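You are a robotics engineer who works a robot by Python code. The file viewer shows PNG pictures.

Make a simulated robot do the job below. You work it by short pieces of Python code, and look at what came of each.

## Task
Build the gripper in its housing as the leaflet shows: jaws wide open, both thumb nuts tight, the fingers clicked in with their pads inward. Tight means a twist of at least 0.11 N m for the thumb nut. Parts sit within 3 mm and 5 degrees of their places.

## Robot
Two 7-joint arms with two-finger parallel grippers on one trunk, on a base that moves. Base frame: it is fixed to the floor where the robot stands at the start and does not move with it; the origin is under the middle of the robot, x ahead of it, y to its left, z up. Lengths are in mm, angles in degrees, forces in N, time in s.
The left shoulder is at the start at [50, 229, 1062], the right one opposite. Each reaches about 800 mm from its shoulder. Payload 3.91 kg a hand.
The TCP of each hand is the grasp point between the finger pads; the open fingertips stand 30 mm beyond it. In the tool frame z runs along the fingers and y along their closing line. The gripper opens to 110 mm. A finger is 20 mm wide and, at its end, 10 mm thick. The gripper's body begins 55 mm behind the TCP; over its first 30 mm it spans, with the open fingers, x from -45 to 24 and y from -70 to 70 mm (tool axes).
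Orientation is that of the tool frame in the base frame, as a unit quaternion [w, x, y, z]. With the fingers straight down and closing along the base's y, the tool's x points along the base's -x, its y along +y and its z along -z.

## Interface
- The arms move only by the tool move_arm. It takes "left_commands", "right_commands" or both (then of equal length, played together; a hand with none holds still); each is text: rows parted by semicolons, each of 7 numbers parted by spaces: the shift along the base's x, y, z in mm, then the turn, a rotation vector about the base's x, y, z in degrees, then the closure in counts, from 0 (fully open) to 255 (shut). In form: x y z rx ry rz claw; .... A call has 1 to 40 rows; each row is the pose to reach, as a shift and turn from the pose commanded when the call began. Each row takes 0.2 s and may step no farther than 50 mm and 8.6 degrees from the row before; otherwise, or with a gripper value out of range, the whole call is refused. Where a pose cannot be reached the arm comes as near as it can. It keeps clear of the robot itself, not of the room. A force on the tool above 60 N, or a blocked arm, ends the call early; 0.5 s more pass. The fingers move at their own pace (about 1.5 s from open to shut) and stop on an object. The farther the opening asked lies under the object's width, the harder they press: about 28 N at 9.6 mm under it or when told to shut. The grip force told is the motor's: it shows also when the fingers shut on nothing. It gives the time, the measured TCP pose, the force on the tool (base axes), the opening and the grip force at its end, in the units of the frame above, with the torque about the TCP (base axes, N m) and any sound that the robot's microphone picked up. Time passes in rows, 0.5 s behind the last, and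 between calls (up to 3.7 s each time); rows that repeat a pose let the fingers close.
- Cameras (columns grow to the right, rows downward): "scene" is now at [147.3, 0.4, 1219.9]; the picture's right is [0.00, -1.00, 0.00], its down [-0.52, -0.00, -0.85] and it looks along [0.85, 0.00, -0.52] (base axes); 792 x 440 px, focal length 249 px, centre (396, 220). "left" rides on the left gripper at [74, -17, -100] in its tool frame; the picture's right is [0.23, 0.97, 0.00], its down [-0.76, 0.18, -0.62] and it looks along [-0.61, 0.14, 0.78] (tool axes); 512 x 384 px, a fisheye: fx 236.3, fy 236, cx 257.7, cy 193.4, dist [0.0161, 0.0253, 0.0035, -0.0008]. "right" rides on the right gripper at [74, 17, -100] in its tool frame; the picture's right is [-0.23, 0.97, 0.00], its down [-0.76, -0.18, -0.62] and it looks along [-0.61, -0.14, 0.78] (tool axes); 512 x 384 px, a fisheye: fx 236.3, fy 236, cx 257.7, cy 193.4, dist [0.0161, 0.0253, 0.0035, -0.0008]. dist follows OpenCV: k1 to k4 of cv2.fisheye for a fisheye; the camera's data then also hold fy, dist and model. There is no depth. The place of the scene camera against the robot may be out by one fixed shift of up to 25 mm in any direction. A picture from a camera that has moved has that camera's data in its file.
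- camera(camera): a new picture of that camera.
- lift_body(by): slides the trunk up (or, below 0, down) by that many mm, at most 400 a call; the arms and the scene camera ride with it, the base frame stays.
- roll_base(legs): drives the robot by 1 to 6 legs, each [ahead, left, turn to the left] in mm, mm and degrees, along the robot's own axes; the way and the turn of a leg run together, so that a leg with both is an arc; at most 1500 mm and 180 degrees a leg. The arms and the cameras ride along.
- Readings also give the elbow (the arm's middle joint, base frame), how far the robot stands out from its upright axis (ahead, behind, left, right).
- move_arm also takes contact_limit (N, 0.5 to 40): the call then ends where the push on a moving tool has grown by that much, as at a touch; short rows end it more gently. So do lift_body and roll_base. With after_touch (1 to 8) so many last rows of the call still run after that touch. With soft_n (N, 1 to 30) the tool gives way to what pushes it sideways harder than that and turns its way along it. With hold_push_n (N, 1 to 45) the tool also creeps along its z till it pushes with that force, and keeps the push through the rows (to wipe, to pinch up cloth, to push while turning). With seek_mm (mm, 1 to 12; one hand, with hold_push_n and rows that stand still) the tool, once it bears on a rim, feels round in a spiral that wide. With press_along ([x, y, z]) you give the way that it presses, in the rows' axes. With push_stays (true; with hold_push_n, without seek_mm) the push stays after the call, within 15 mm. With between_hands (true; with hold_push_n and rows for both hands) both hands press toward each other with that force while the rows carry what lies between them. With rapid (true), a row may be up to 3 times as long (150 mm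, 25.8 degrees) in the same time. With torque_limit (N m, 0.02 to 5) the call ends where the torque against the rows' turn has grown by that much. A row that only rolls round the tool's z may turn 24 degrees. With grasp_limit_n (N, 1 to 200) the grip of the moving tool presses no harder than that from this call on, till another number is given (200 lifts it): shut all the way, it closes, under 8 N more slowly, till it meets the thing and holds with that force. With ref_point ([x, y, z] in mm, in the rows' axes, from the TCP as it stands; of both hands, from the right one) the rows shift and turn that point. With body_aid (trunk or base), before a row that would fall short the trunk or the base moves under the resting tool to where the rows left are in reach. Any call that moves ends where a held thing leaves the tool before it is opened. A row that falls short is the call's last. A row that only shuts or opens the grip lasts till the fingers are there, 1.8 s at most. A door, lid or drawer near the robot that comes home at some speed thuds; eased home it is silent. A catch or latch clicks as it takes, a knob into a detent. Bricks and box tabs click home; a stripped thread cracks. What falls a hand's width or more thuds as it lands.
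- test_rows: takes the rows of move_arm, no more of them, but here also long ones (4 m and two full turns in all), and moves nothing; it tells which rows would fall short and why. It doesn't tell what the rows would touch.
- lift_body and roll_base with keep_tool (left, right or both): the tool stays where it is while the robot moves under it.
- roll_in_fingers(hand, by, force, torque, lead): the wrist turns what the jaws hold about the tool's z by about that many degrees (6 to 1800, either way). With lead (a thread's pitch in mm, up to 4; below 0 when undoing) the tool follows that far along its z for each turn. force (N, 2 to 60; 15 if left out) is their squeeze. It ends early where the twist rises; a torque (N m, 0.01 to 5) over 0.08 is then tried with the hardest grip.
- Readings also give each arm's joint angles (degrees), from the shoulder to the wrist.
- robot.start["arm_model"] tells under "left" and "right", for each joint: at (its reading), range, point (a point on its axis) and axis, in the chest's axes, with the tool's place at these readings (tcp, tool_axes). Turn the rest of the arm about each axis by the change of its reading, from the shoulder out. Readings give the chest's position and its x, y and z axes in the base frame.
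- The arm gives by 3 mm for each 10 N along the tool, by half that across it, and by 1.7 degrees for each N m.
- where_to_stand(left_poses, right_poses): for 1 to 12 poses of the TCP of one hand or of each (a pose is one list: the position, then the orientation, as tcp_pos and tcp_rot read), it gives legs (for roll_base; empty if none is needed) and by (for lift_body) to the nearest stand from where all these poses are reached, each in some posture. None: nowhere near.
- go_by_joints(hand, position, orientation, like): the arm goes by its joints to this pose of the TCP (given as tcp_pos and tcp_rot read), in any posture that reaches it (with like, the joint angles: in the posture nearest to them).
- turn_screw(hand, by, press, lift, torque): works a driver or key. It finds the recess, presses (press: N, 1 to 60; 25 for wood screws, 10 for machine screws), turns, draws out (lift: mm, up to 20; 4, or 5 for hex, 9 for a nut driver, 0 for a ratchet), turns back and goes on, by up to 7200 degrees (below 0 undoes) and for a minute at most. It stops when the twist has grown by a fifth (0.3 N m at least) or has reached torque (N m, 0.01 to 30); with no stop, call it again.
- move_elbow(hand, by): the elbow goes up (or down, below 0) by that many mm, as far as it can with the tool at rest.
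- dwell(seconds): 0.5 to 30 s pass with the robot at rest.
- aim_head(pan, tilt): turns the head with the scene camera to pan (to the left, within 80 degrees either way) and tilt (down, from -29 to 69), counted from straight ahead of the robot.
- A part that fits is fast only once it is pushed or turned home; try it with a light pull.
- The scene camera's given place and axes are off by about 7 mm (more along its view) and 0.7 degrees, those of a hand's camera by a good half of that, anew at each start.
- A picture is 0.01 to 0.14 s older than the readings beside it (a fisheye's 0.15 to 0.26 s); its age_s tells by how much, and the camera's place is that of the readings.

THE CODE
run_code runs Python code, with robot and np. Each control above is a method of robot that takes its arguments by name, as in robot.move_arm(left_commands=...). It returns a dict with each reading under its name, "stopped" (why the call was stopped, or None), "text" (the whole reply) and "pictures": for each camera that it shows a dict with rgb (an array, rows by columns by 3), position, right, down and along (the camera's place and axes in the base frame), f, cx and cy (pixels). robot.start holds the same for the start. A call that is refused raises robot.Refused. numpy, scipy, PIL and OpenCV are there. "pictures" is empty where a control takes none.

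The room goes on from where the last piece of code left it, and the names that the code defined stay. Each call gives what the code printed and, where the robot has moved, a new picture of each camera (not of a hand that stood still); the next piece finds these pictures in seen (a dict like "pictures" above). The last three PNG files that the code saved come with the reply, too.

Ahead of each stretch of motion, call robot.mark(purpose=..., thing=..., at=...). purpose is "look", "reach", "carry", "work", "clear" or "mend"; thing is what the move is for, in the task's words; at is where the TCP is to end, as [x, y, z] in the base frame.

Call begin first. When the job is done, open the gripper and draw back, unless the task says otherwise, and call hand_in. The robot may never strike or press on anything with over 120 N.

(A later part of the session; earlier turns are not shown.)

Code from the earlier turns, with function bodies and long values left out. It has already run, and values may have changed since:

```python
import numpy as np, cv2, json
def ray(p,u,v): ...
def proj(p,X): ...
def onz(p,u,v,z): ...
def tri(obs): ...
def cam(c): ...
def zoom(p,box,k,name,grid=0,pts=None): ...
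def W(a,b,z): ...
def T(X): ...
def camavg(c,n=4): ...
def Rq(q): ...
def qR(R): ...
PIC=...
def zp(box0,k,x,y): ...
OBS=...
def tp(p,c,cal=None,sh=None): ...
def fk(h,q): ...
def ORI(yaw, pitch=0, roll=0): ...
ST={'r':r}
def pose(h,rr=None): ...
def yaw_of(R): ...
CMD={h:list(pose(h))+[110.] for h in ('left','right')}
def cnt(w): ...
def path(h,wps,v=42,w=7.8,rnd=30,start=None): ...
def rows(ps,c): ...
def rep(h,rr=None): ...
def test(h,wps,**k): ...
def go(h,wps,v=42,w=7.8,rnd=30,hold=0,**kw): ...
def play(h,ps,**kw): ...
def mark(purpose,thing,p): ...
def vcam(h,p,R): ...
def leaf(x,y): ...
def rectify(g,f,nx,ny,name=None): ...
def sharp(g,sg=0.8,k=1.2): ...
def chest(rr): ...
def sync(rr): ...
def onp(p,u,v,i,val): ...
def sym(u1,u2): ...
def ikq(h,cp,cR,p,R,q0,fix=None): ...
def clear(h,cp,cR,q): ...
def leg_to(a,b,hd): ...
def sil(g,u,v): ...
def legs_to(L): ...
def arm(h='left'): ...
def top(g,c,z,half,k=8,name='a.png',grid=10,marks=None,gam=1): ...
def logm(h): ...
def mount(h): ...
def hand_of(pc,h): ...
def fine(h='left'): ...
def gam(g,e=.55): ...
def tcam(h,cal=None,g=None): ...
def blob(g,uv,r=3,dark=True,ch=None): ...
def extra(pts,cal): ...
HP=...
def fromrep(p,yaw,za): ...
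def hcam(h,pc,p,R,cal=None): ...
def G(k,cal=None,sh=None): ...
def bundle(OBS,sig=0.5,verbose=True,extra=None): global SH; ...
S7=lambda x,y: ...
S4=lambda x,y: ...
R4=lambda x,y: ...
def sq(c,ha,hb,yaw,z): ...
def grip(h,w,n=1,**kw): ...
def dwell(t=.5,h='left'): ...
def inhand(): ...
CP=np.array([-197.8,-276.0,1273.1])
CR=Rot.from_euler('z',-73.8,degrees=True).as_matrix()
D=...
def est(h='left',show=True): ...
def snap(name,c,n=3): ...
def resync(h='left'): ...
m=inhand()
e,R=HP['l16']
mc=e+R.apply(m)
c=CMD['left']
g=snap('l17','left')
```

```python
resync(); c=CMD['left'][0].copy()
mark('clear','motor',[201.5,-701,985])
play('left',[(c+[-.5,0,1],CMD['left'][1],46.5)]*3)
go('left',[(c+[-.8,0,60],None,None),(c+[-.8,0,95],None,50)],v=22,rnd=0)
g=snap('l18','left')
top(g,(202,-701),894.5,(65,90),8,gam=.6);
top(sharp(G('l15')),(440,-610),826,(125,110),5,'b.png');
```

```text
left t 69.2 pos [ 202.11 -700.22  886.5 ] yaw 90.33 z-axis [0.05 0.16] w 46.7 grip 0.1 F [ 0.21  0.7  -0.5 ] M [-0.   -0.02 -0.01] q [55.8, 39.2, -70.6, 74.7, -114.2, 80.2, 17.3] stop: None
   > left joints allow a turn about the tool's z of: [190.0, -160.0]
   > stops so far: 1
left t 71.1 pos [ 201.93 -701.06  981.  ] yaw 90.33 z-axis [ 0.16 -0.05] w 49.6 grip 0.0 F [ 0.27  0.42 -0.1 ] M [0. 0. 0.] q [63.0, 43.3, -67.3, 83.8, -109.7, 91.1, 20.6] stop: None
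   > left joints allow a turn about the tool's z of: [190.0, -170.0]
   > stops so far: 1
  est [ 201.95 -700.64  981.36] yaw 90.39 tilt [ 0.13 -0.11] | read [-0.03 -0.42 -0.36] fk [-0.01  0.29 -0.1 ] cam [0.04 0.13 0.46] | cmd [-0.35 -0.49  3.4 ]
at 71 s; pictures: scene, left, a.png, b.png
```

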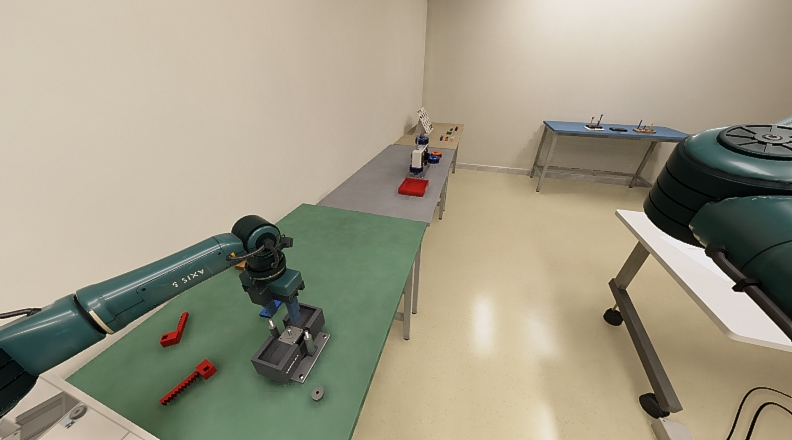

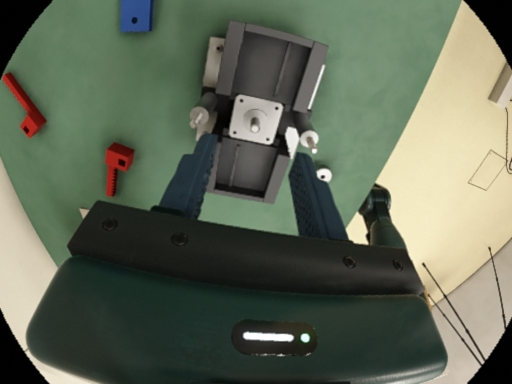

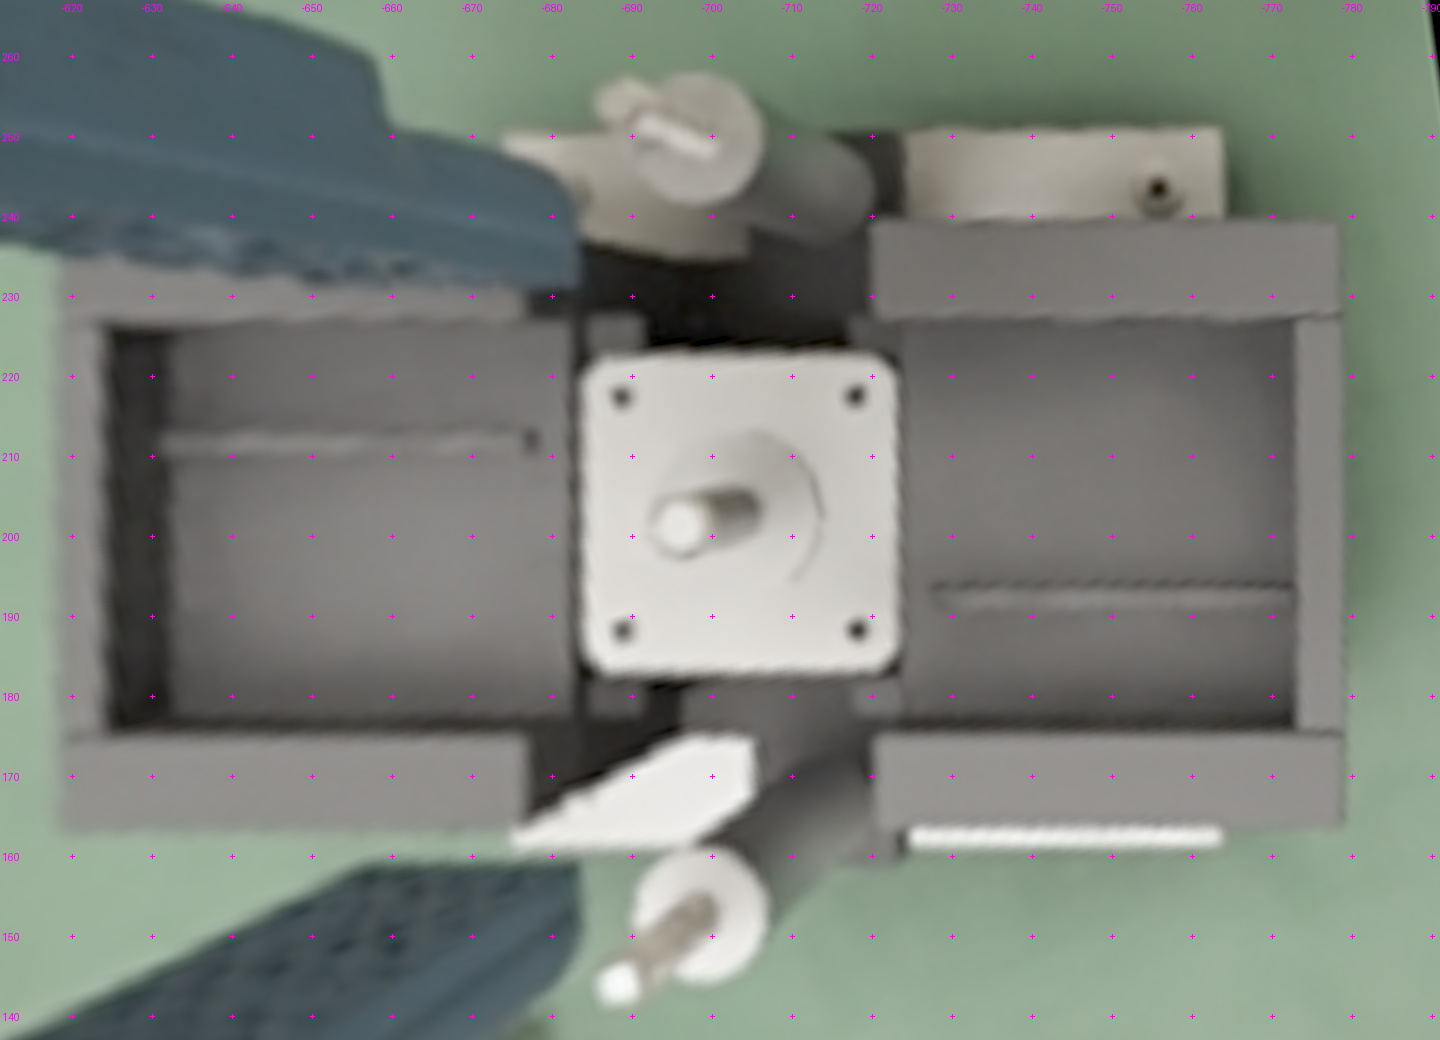

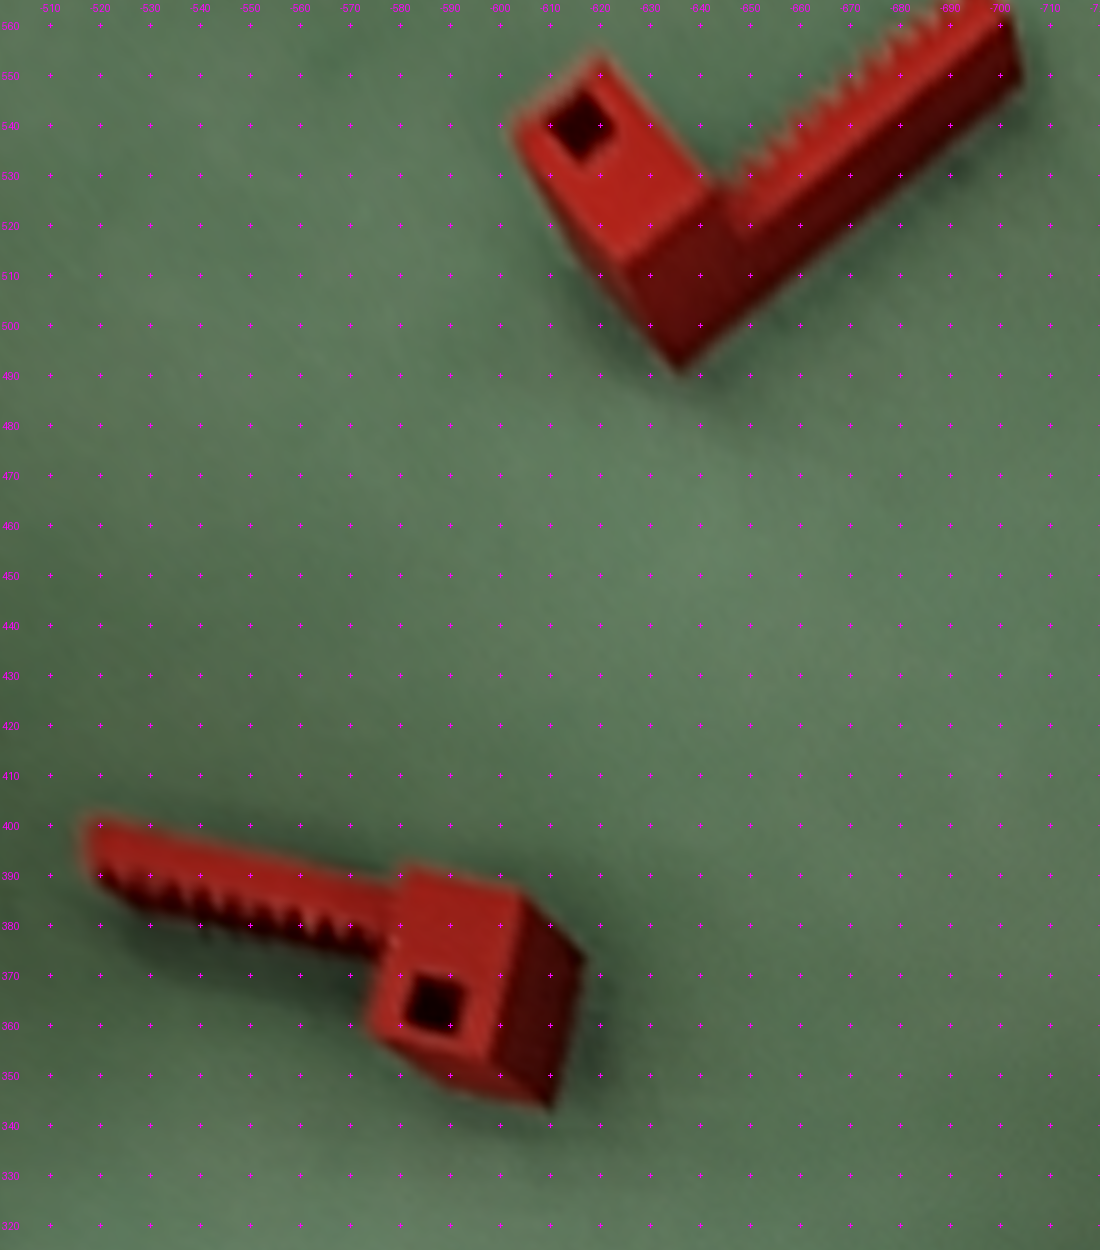

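```python
for k,q,c in D[2:]:
    f=CR@fk('left',q)[1]+CP; g0=tp(PIC[k][0],'left',np.zeros(6)); pc=g0['position']-HP[k][1].apply([74,-17,-100])
    if not (k=='l9' and q[0]<60): HP[k]=((HP[k][0]+f+pc)/3,HP[k][1])
for k,uv,r_ in (('l13',(364,64),6),('l14',(390,76),7)): OBS['pin'][k]=blob(G(k),uv,r_)
print(tri([(G(k),*uv) for k,uv in OBS['pin'].items()]))
for j1 in (20,40,60,75):
    q,e=ikq('left',CP,CR,np.array([539.3,-203.8,848]),ORI(152.5),np.array([j1,90,-120,50,-20,40,-30.]),(0,j1))
    print(q,round(e,1),clear('left',CP,CR,q))
resync()
mark('reach','pinion',[539.3,-203.8,849])
go('left',[([250,-600,1160],ORI(100),None),([540,-215,1165],ORI(150),None),([539.3,-203.8,915],ORI(152.5),50)],v=42,rnd=50); arm()
g=snap('l19','left'); top(sharp(g),(539,-204),826.5,30,14);
```

```text
(array([ 538.64, -203.55,  826.7 ]), [0.2, 0.7, 0.5, 0.3, 0.9, 1.8, 0.4])
[ 20.    90.66 -89.84  55.59 -32.56  39.8  -17.56] 0.0 (np.float64(54.06869558406812), array([ 335.46, -179.02, 1257.67]))
[  40.     90.71 -109.37   55.59  -33.27   39.94  -17.24] 0.0 (np.float64(53.876692399267), array([ 335.16, -177.99, 1257.27]))
[  60.     90.86 -128.77   55.59  -34.19   40.12  -16.82] 0.0 (np.float64(53.62747067458247), array([ 334.77, -176.67, 1256.75]))
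[  75.     91.14 -143.04   55.59  -35.29   40.34  -16.33] 0.0 (np.float64(53.32636895514319), array([ 334.28, -175.09, 1256.09]))
left t 76.3 pos [ 540.53 -201.3   910.9 ] yaw 152.59 z-axis [-0.1   0.06] w 49.6 grip 0.0 F [-0.04  0.5  -1.2 ] M [0.01 0.02 0.  ] q [79.1, 105.1, -122.0, 65.5, -66.1, 53.7, -1.9] stop: None
   > left joints allow a turn about the tool's z of: [170.0, -180.0]
   > stops so far: 1
forearm-leaflet, elbow (np.float64(85.43135283552594), array([ 310.35, -113.8 , 1274.01])) chest [-196.97 -276.84 1272.4 ]
  est [ 539.79 -202.02  912.14] yaw 152.68 tilt [-0.15  0.04] | read [ 0.74  0.71 -1.24] fk [-0.6   0.12  0.98] cam [-0.14 -0.83  0.27] | cmd [-0.49 -1.78  2.86]
at 76 s; pictures: scene, left, a.png
```

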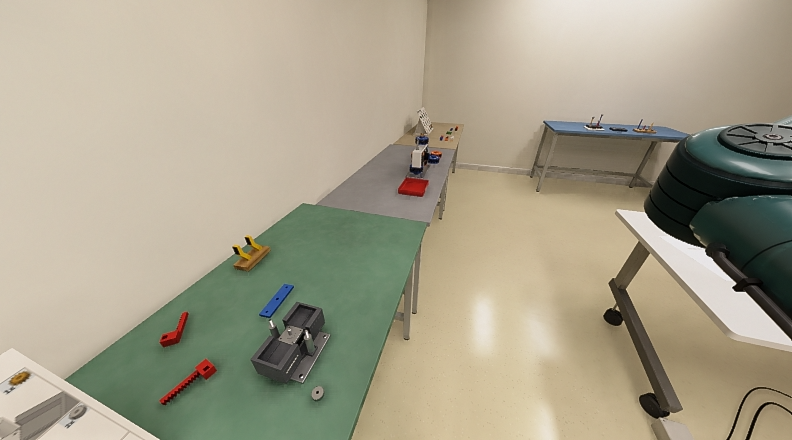

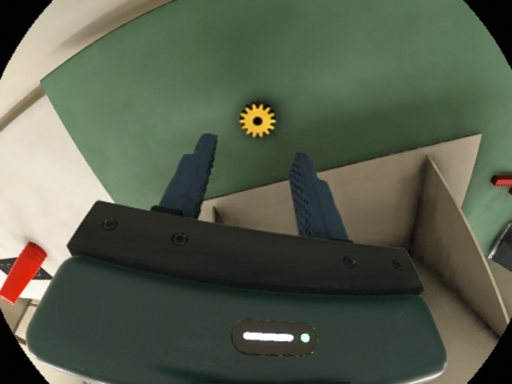

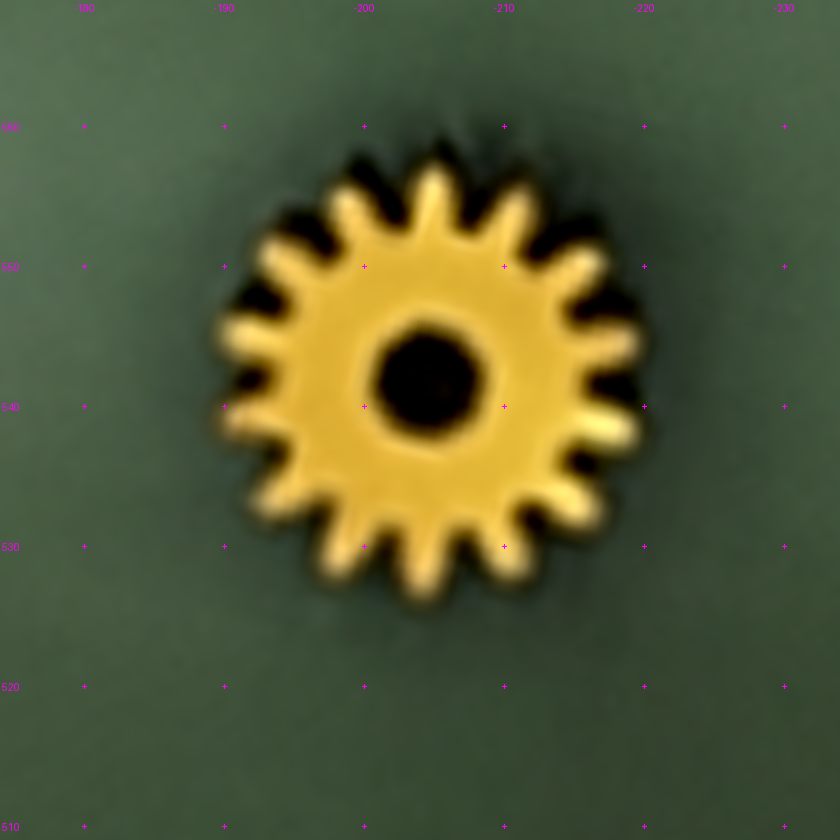

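```python
rr=robot.move_elbow(hand='left',by=38); ST['r']=rr; rep('left'); arm()
g=snap('l19','left')
def gear(g,c,z):
    c=onz(g,*blob(g,proj(g,[c[0],c[1],z]),7.5*g['f']/np.linalg.norm(g['position']-[c[0],c[1],z])),z)
    th=np.linspace(0,2*np.pi,560,endpoint=False); im=(g['rgb'][...,0]-g['rgb'][...,2]).astype(np.float32); F={}
    for r_ in np.arange(10,18.1,.5):
        uv=proj(g,c+r_*np.stack([np.cos(th),np.sin(th),0*th],1)).astype(np.float32)
        a=cv2.remap(im,uv[None,:,0],uv[None,:,1],cv2.INTER_CUBIC)[0]; F[r_]=(a*np.exp(14j*th)).mean()
    ph=np.degrees(np.angle(F[13]+F[13.5]+F[14]))/14
    print('  gear centre',c,'tooth at %.2f deg'%ph,'amp',[round(abs(v)) for v in F.values()]); return c,ph
gear(g,(539,-204),826.7); gear(G('l10'),(539,-204),826.7)
top(sharp(G('l14')),(539,-204),826.7,30,14,gam=.6);
```

```text
left t 78.0 pos [ 539.09 -201.69  912.1 ] yaw 152.70 z-axis [-0.06 -0.1 ] w 49.6 grip 0.1 F [-0.44 -0.31 -0.3 ] M [ 0.01  0.   -0.02] q [32.7, 101.4, -94.1, 65.7, -43.3, 44.4, -10.4] stop: None
   > stops so far: 1
forearm-leaflet, elbow (np.float64(94.28563741899116), array([ 325.68, -152.34, 1307.49])) chest [-197.14 -276.73 1273.2 ]
  est [ 538.98 -203.12  912.62] yaw 152.71 tilt [-0.12 -0.06] | read [ 0.11  1.43 -0.52] fk [-0.61  0.16 -0.08] cam [ 0.5  -1.59  0.61] | cmd [ 0.32 -0.68  2.38]
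  gear centre [ 538.37 -204.34  826.7 ] tooth at -1.76 deg amp [2, 4, 6, 10, 15, 21, 23, 24, 23, 20, 17, 13, 9, 6, 3, 2, 1]
  gear centre [ 538.97 -203.6   826.7 ] tooth at -1.76 deg amp [2, 5, 9, 16, 24, 29, 31, 31, 30, 28, 23, 16, 10, 5, 2, 1, 0]
at 78 s; pictures: scene, a.png
```

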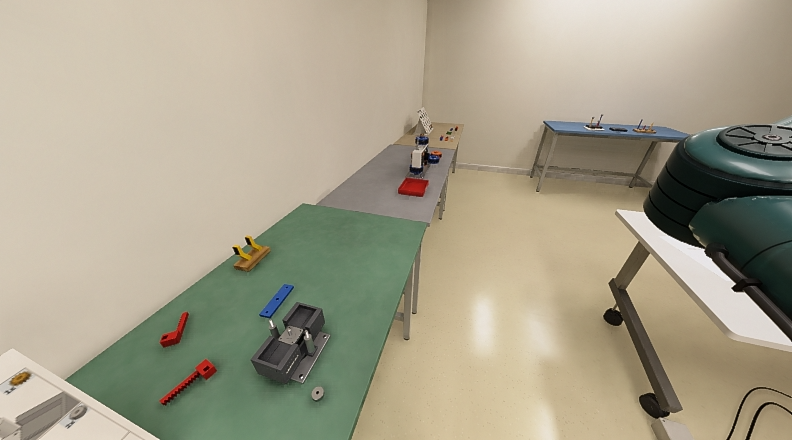

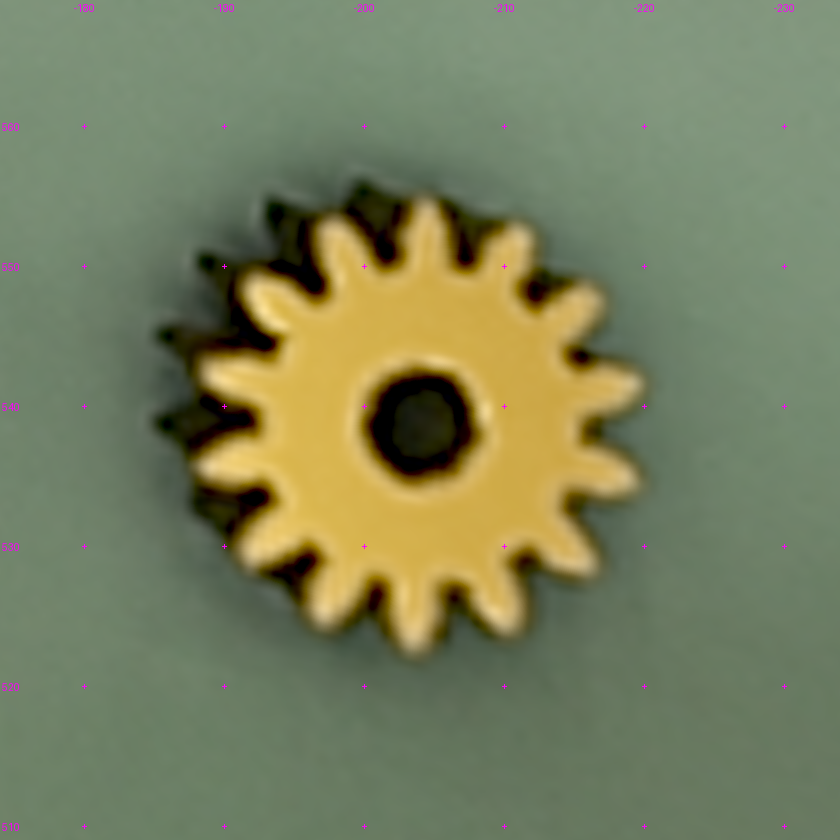

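```python
resync()
go('left',[([538.5,-204.1,850.5],None,45)],v=16,hold=1); arm()
g=snap('l20','left'); c,ph=gear(g,(538.5,-204),826.7); e,R=HP['l20']; print('in tool',R.inv().apply(c-e))
```

```text
left t 79.8 pos [ 539.19 -204.13  850.8 ] yaw 152.59 z-axis [-0.16 -0.04] w 46.6 grip 0.2 F [ 0.45 -0.41 -0.3 ] M [-0.    0.01  0.  ] q [31.0, 91.3, -99.9, 56.1, -33.9, 40.4, -16.6] stop: None
   > left joints allow a turn about the tool's z of: [150.0, -190.0]
   > stops so far: 1
forearm-leaflet, elbow (np.float64(57.276474315000016), array([ 335.72, -177.87, 1260.54])) chest [-197.14 -276.73 1273.2 ]
  est [ 539.68 -204.72  851.59] yaw 152.67 tilt [-0.13 -0.  ] | read [-0.49  0.59 -0.79] fk [-0.1   0.6   0.61] cam [ 0.59 -1.19  0.18] | cmd [-1.18  0.62 -1.09]
  gear centre [ 539.21 -204.62  826.7 ] tooth at -1.59 deg amp [1, 4, 7, 13, 19, 23, 25, 26, 26, 24, 20, 15, 10, 5, 2, 1, 0]
in tool [-0.41  0.1  24.89]
at 80 s; pictures: scene, left
```

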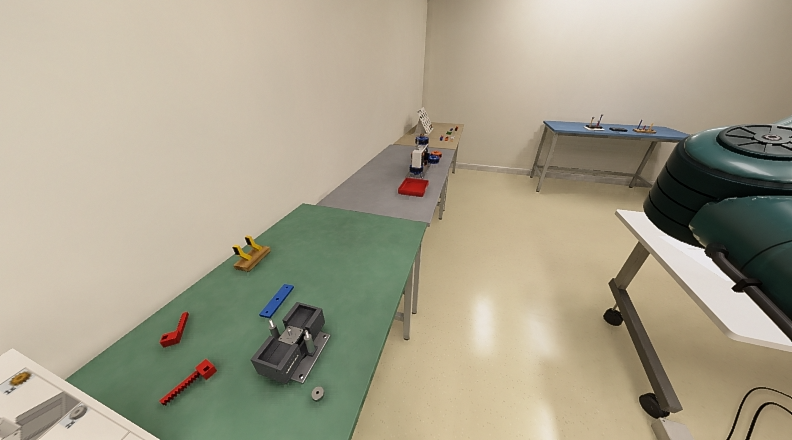

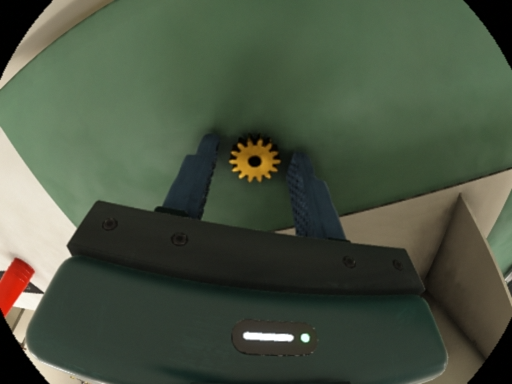

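```python
resync(); c=CMD['left'][0].copy(); R=CMD['left'][1]
play('left',[(c+[0,0,-2],R,45),(c+[0,0,-3.2],R,42),(c+[0,0,-3.2],R,38),(c+[0,0,-3.2],R,0),(c+[0,0,-3.2],R,0)]); arm()
g=snap('l21','left'); c,ph=gear(g,(538.5,-204),826.7); e,R=HP['l21']; PIN=R.inv().apply(c-e); print('in tool',PIN)
gear(tcam('left',None,g),PIN,PIN[2])
zoom(gam(g,.7),(200,115,320,215),8,'a.png',10)
```

```text
left t 81.3 pos [ 540.35 -205.47  850.8 ] yaw 152.82 z-axis [0. 0.] w 30.0 grip 27.8 F [-0.46 -0.53  4.9 ] M [0.02 0.03 0.04] q [30.8, 90.9, -100.0, 55.8, -33.4, 40.0, -16.8] stop: None
   > left joints allow a turn about the tool's z of: [150.0, -190.0]
   > stops so far: 1
forearm-leaflet, elbow (np.float64(56.303221453231565), array([ 335.78, -177.91, 1259.64])) chest [-197.29 -275.68 1273.8 ]
  est [ 539.76 -205.32  850.03] yaw 152.81 tilt [ 0.05 -0.01] | read [ 0.58 -0.14  0.77] fk [ 0.03  0.48 -0.37] cam [-0.62 -0.34 -0.4 ] | cmd [-0.09  0.61 -1.64]
  gear centre [ 538.91 -205.07  826.7 ] tooth at -1.53 deg amp [1, 3, 7, 12, 18, 23, 24, 25, 25, 23, 19, 14, 9, 5, 3, 1, 1]
in tool [-0.89  0.17 23.33]
  gear centre [-0.89  0.17 23.33] tooth at 0.06 deg amp [1, 3, 7, 12, 18, 23, 24, 25, 25, 23, 19, 14, 9, 5, 3, 1, 1]
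at 81 s; pictures: scene, left, a.png
```

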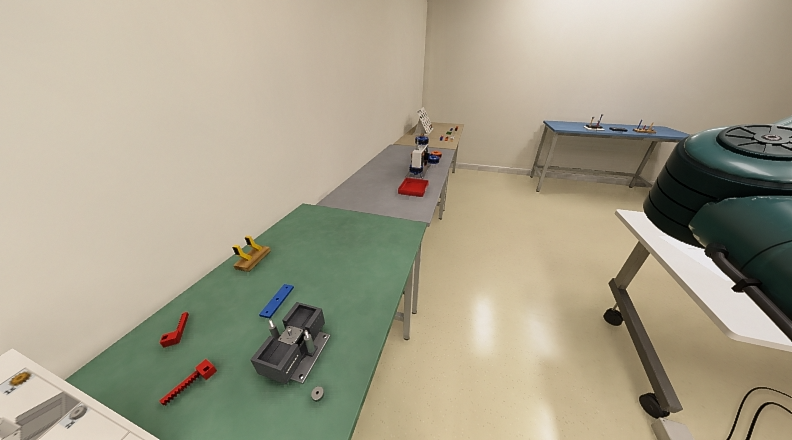

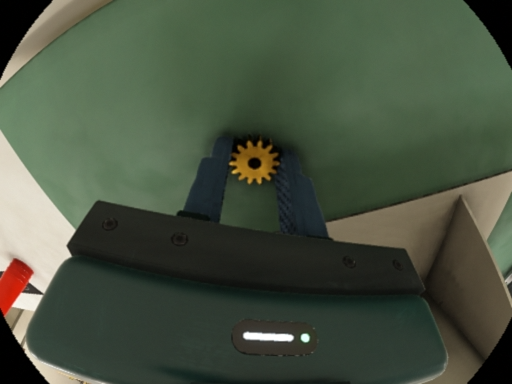

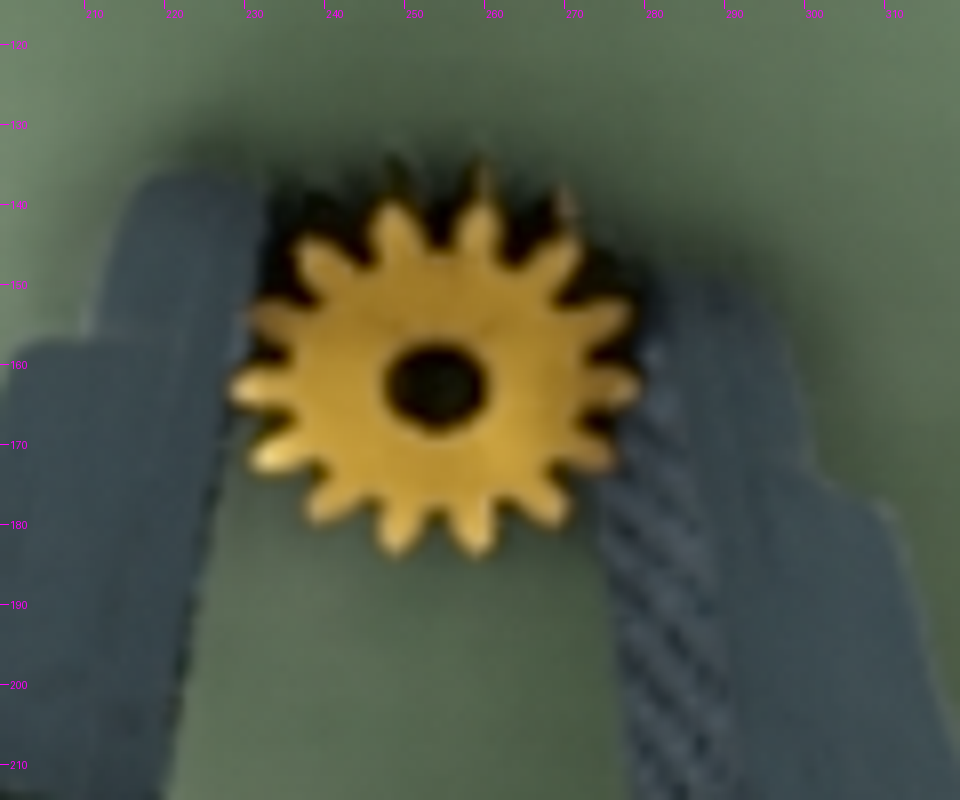

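```python
mark('carry','pinion',[202,-700,917])
wp=[([539,-206,1165],None,None),([290,-550,1160],ORI(105),None),([202,-700,1060],ORI(90.35),None),([202,-700,945],None,None)]
go('left',wp,v=32,rnd=45,hold=2); arm()
g=snap('l22','left')
gear(tcam('left',None,g),PIN,PIN[2])
top(g,(202,-711),894.5,(65,80),8,gam=.6);
```

```text
left t 89.8 pos [ 200.19 -700.06  942.8 ] yaw 90.58 z-axis [ 0.12 -0.46] w 29.9 grip 27.8 F [-0.11  0.19 -0.4 ] M [ 0.01 -0.03  0.  ] q [59.3, 41.9, -67.9, 81.4, -112.2, 86.8, 20.0] stop: None
   > left joints allow a turn about the tool's z of: [190.0, -180.0]
   > stops so far: 1
forearm-leaflet, elbow (np.float64(167.44287957214596), array([ 282.03, -410.24, 1156.27])) chest [-196.68 -275.47 1273.9 ]
  est [ 199.16 -700.12  942.98] yaw 90.63 tilt [ 0.02 -0.42] | read [ 1.03  0.06 -0.18] fk [-0.6  -0.11  0.11] cam [-0.43  0.05  0.07] | cmd [2.84 0.12 2.02]
  gear centre [-1.86  0.32 23.33] tooth at 0.10 deg amp [2, 4, 7, 11, 15, 17, 19, 19, 17, 15, 11, 8, 4, 2, 0, 0, 0]
at 90 s; pictures: scene, left, a.png
```

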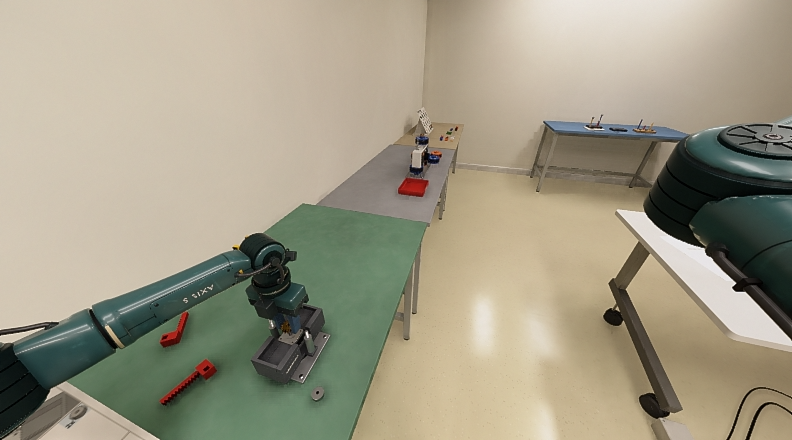

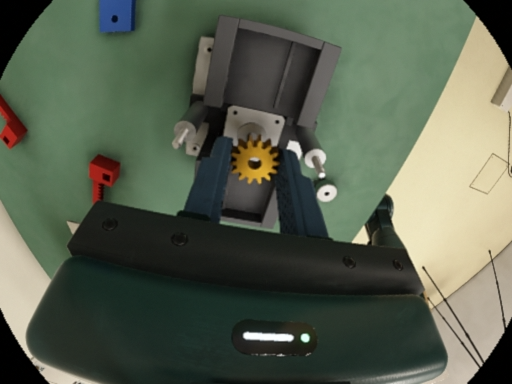

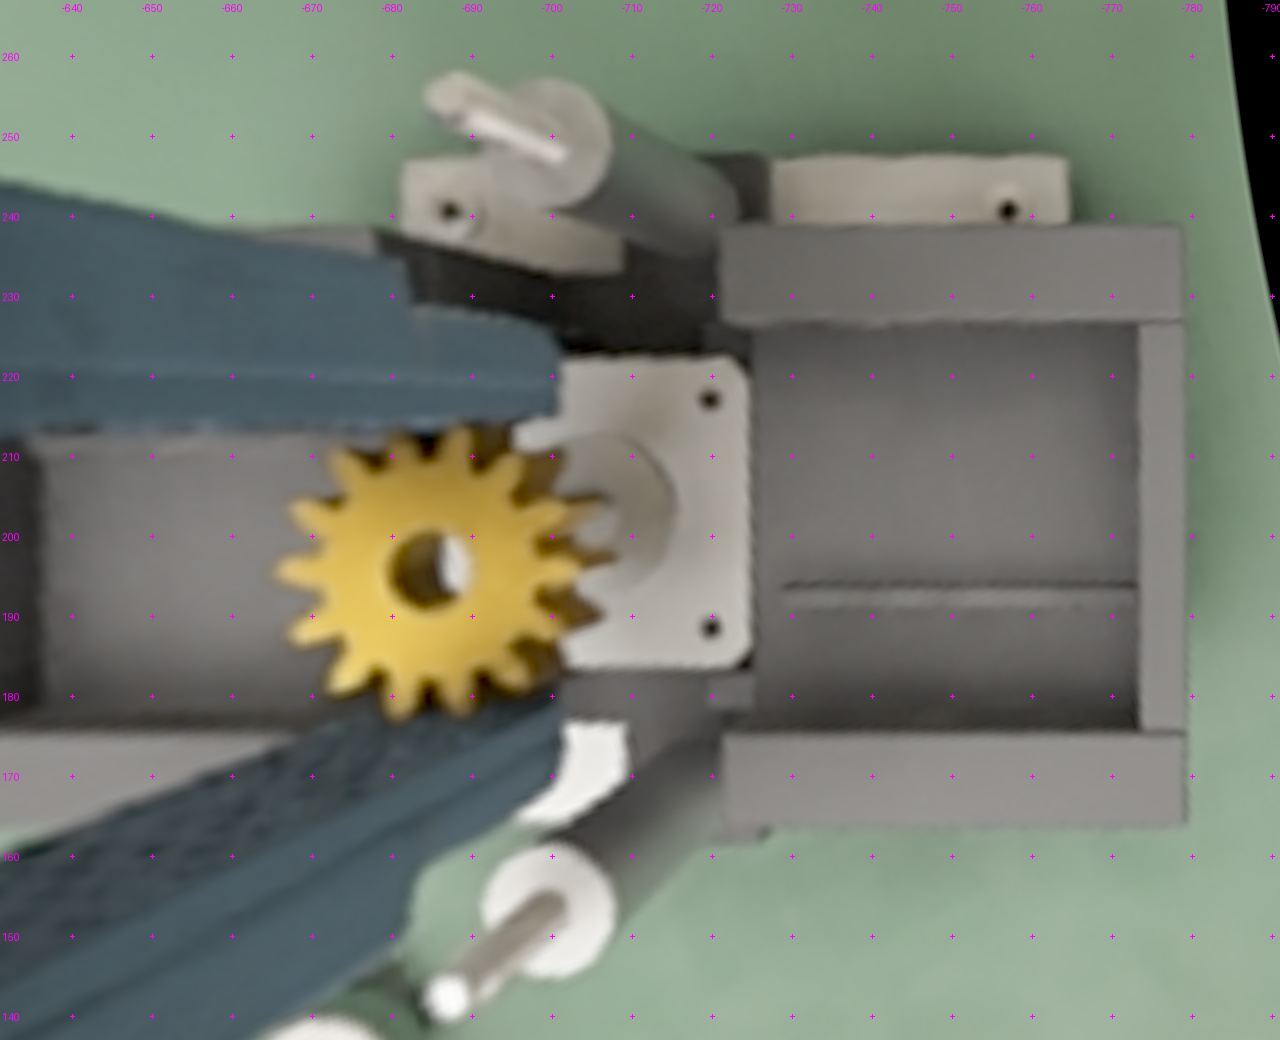

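```python
g=G('l22'); uv=[blob(g,proj(g,[*q,894.5]),3) for q in ((217.1,-719.7),(188.5,-719.9))]
m=np.array([onz(g,*q,882.8) for q in uv]); print(m,np.linalg.norm(m[0]-m[1]))
SHAFT=m.mean(0)+[-.1,15.5,0]; print('shaft',SHAFT)
e,R=HP['l22']; CMD['left'][0]=e; CMD['left'][1]=R
t=SHAFT+[.1,-.4,0]
go('left',[([t[0],t[1],939],ORI(90.35),None)],v=4,hold=1)
g=snap('l23','left'); uv=[blob(g,proj(g,q),3) for q in m]; m2=np.array([onz(g,*q,882.8) for q in uv]); print(m2,np.linalg.norm(m2[0]-m2[1]))
e,R=HP['l23']; d=m2.mean(0)+[-.1,15.5,0]-(e+R.apply([-.4,.1,30])); print('off',d)
CMD['left'][0]=e
go('left',[(e+[d[0],d[1],-3],None,None),(e+[d[0],d[1],-27],None,None)],v=2.5,rnd=0,contact_limit=5)
g=snap('l24','left'); top(g,(202,-705),894.5,(45,50),10,gam=.6);
```

```text
[[ 217.13 -715.73  882.8 ]
 [ 186.37 -715.93  882.8 ]] 30.760565920406478
shaft [ 201.65 -700.33  882.8 ]
left t 91.1 pos [ 203.43 -701.31  940.8 ] yaw 90.23 z-axis [-0.21  0.15] w 29.9 grip 28.2 F [-0.4   0.49  0.1 ] M [ 0.    0.   -0.05] q [59.4, 41.7, -68.0, 80.2, -111.9, 86.9, 18.8] stop: None
   > left joints allow a turn about the tool's z of: [190.0, -160.0]
   > stops so far: 1
  est [ 202.9  -701.03  941.28] yaw 90.24 tilt [-0.18  0.16] | read [ 0.53 -0.28 -0.48] fk [-0.58  0.55 -0.29] cam [ 0.05 -0.28  0.78] | cmd [-1.15  0.3  -2.28]
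[[ 218.26 -715.77  882.8 ]
 [ 187.29 -716.02  882.8 ]] 30.972748359169042
off [ -0.03   0.15 -28.49]
left t 94.2 pos [ 201.87 -699.12  917.8 ] yaw 90.13 z-axis [-0.21  0.15] w 30.0 grip 28.6 F [-2.87 -0.77  0.3 ] M [-0.01  0.1  -0.01] q [57.6, 40.8, -68.8, 78.0, -113.0, 84.0, 17.8] stop: stopped in row 13 (left hand): the force on the tool changed by as much as was asked; the commanded pose now lies on the row's line, as far along as the tool got
   > left joints allow a turn about the tool's z of: [190.0, -160.0]
   > stops so far: 1
   > stopped in row 13 (left hand): the force on the tool changed by as much as was asked; the commanded pose now lies on the row's line, as far along as the tool got
  est [ 202.06 -700.37  917.85] yaw 90.14 tilt [-0.21  0.1 ] | read [-0.19  1.25 -0.05] fk [ 0.6   0.21 -0.29] cam [-0.4  -1.46  0.34] | cmd [-0.19  1.25 -0.05]
at 94 s; pictures: scene, left, a.png
```

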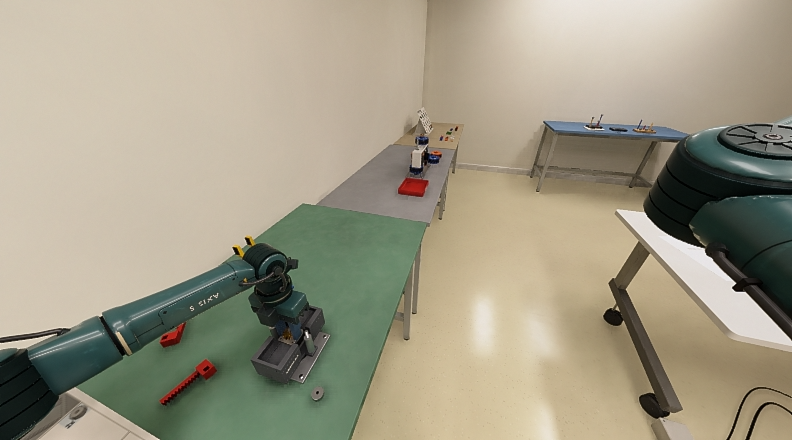

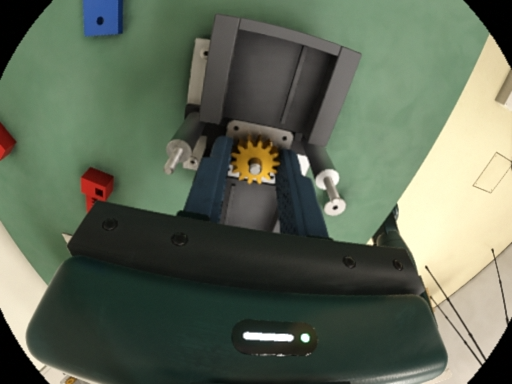

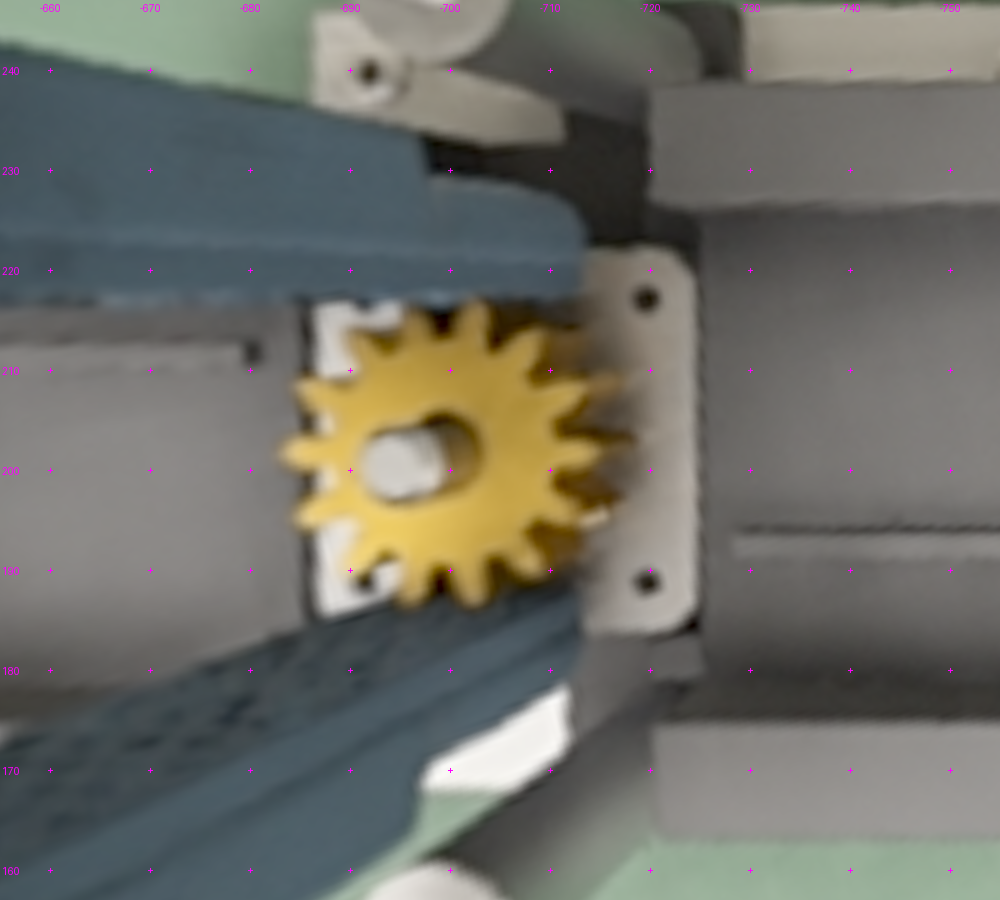

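```python
mark('work','pinion',[201.5,-700,916.5])
resync(); c=CMD['left']
play('left',[(c[0]+[-.7,0,0],c[1],0)]*6,hold_push_n=7)
g=snap('l24','left'); top(g,(202,-705),894.5,(45,50),10,gam=.6);
```

```text
left t 95.5 pos [ 201.81 -699.2   917.8 ] yaw 90.13 z-axis [-0.31  0.09] w 30.0 grip 27.9 F [-2.87  0.9   6.1 ] M [0.03 0.04 0.02] q [57.6, 40.7, -68.8, 77.9, -113.1, 84.0, 17.8] stop: None
   > left joints allow a turn about the tool's z of: [190.0, -160.0]
   > stops so far: 1
  est [ 201.97 -700.5   917.79] yaw 90.15 tilt [-0.2   0.05] | read [-0.15  1.3   0.01] fk [ 0.58 -0.08 -0.46] cam [-0.43 -1.22  0.44] | cmd [-0.15  1.3   0.01]
at 96 s; pictures: scene, a.png
```

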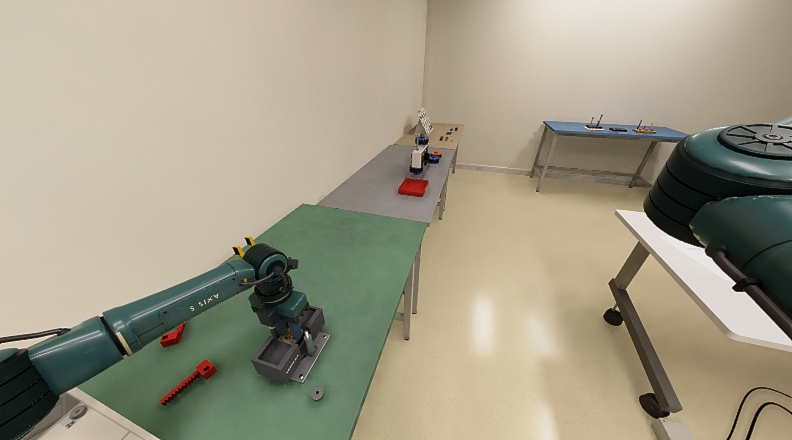

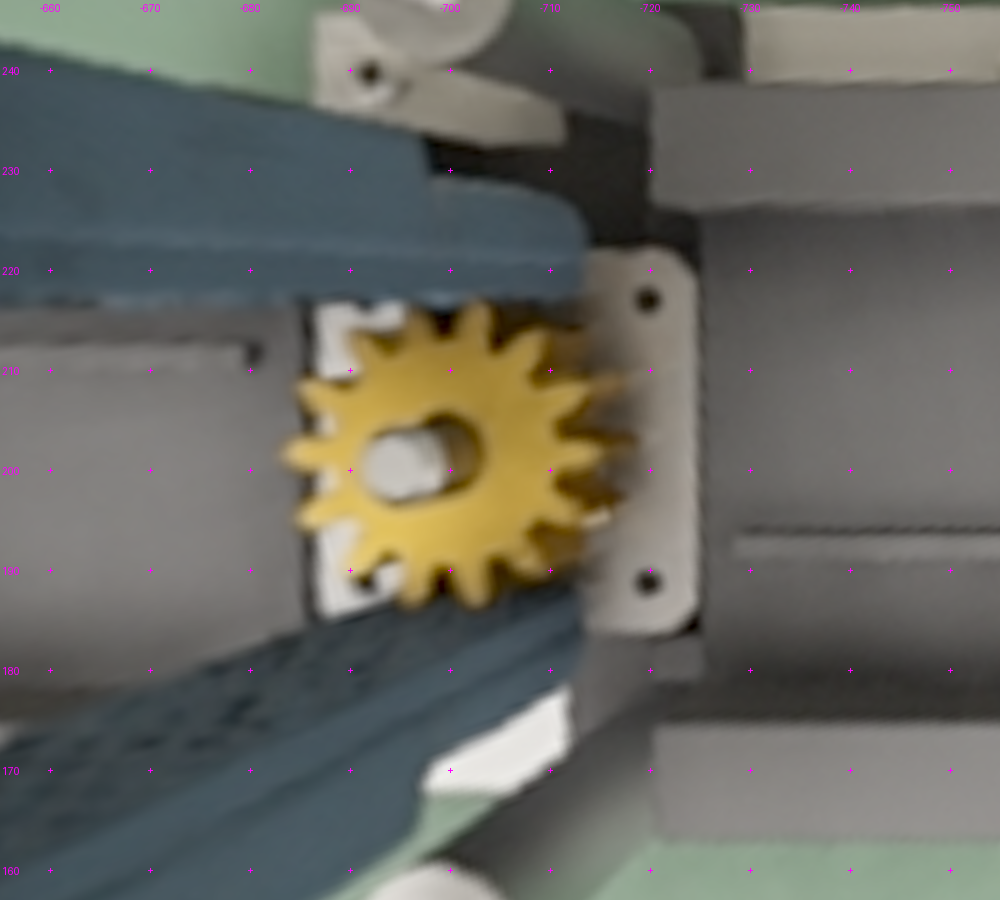

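```python
resync(); CMD['left'][0]=CMD['left'][0]+[0,0,-2.5]; c=CMD['left'][0].copy()
mark('clear','pinion',[202,-700,975])
play('left',[(c+[-.3,0,2],CMD['left'][1],39)]*2)
q,e=ikq('left',CP,CR,np.array([364.2,-596.8,863]),ORI(166.3),np.array(ST['r']['left_joint angles'])); print(q,e,clear('left',CP,CR,q))
mark('reach','jaw',[364.2,-596.8,863])
go('left',[([202,-700,985],None,None),([364.2,-596.8,975],ORI(160),44),([364.2,-596.8,905],ORI(166.3),None)],v=36,rnd=25,hold=2); arm()
g=snap('l25','left'); snap('s25','scene')
top(g,(378,-570),830,(45,70),10);
```

```text
left t 96.3 pos [ 203.4  -701.17  915.1 ] yaw 90.23 z-axis [-0.17  0.3 ] w 38.8 grip 0.1 F [ 0.17 -0.47 -0.3 ] M [-0.02 -0.03  0.05] q [57.6, 40.5, -68.9, 77.6, -113.1, 84.1, 17.8] stop: None
   > left joints allow a turn about the tool's z of: [190.0, -160.0]
   > stops so far: 1
[  42.95   57.44  -58.92   71.29 -109.32   72.92   70.1 ] 0.0004163068403486989 (np.float64(93.33694431888225), array([ 314.61, -315.65, 1147.47]))
left t 99.8 pos [ 365.04 -596.56  903.3 ] yaw 166.20 z-axis [-0.33  0.39] w 41.9 grip 0.0 F [ 0.93  0.71 -0.3 ] M [0. 0. 0.] q [46.3, 60.7, -59.2, 76.1, -107.2, 77.5, 71.6] stop: None
   > left joints allow a turn about the tool's z of: [240.0, -100.0]
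   > stops so far: 1
forearm-leaflet, elbow (np.float64(96.22928802819682), array([ 323.43, -309.51, 1165.45])) chest [-197.48 -275.79 1273.2 ]
  est [ 364.08 -596.62  902.27] yaw 166.20 tilt [-0.31  0.41] | read [0.96 0.06 1.03] fk [-0.3  -0.16 -0.08] cam [-0.66  0.09 -0.95] | cmd [ 0.12 -0.18  2.73]
at 100 s; pictures: scene, left, a.png
```

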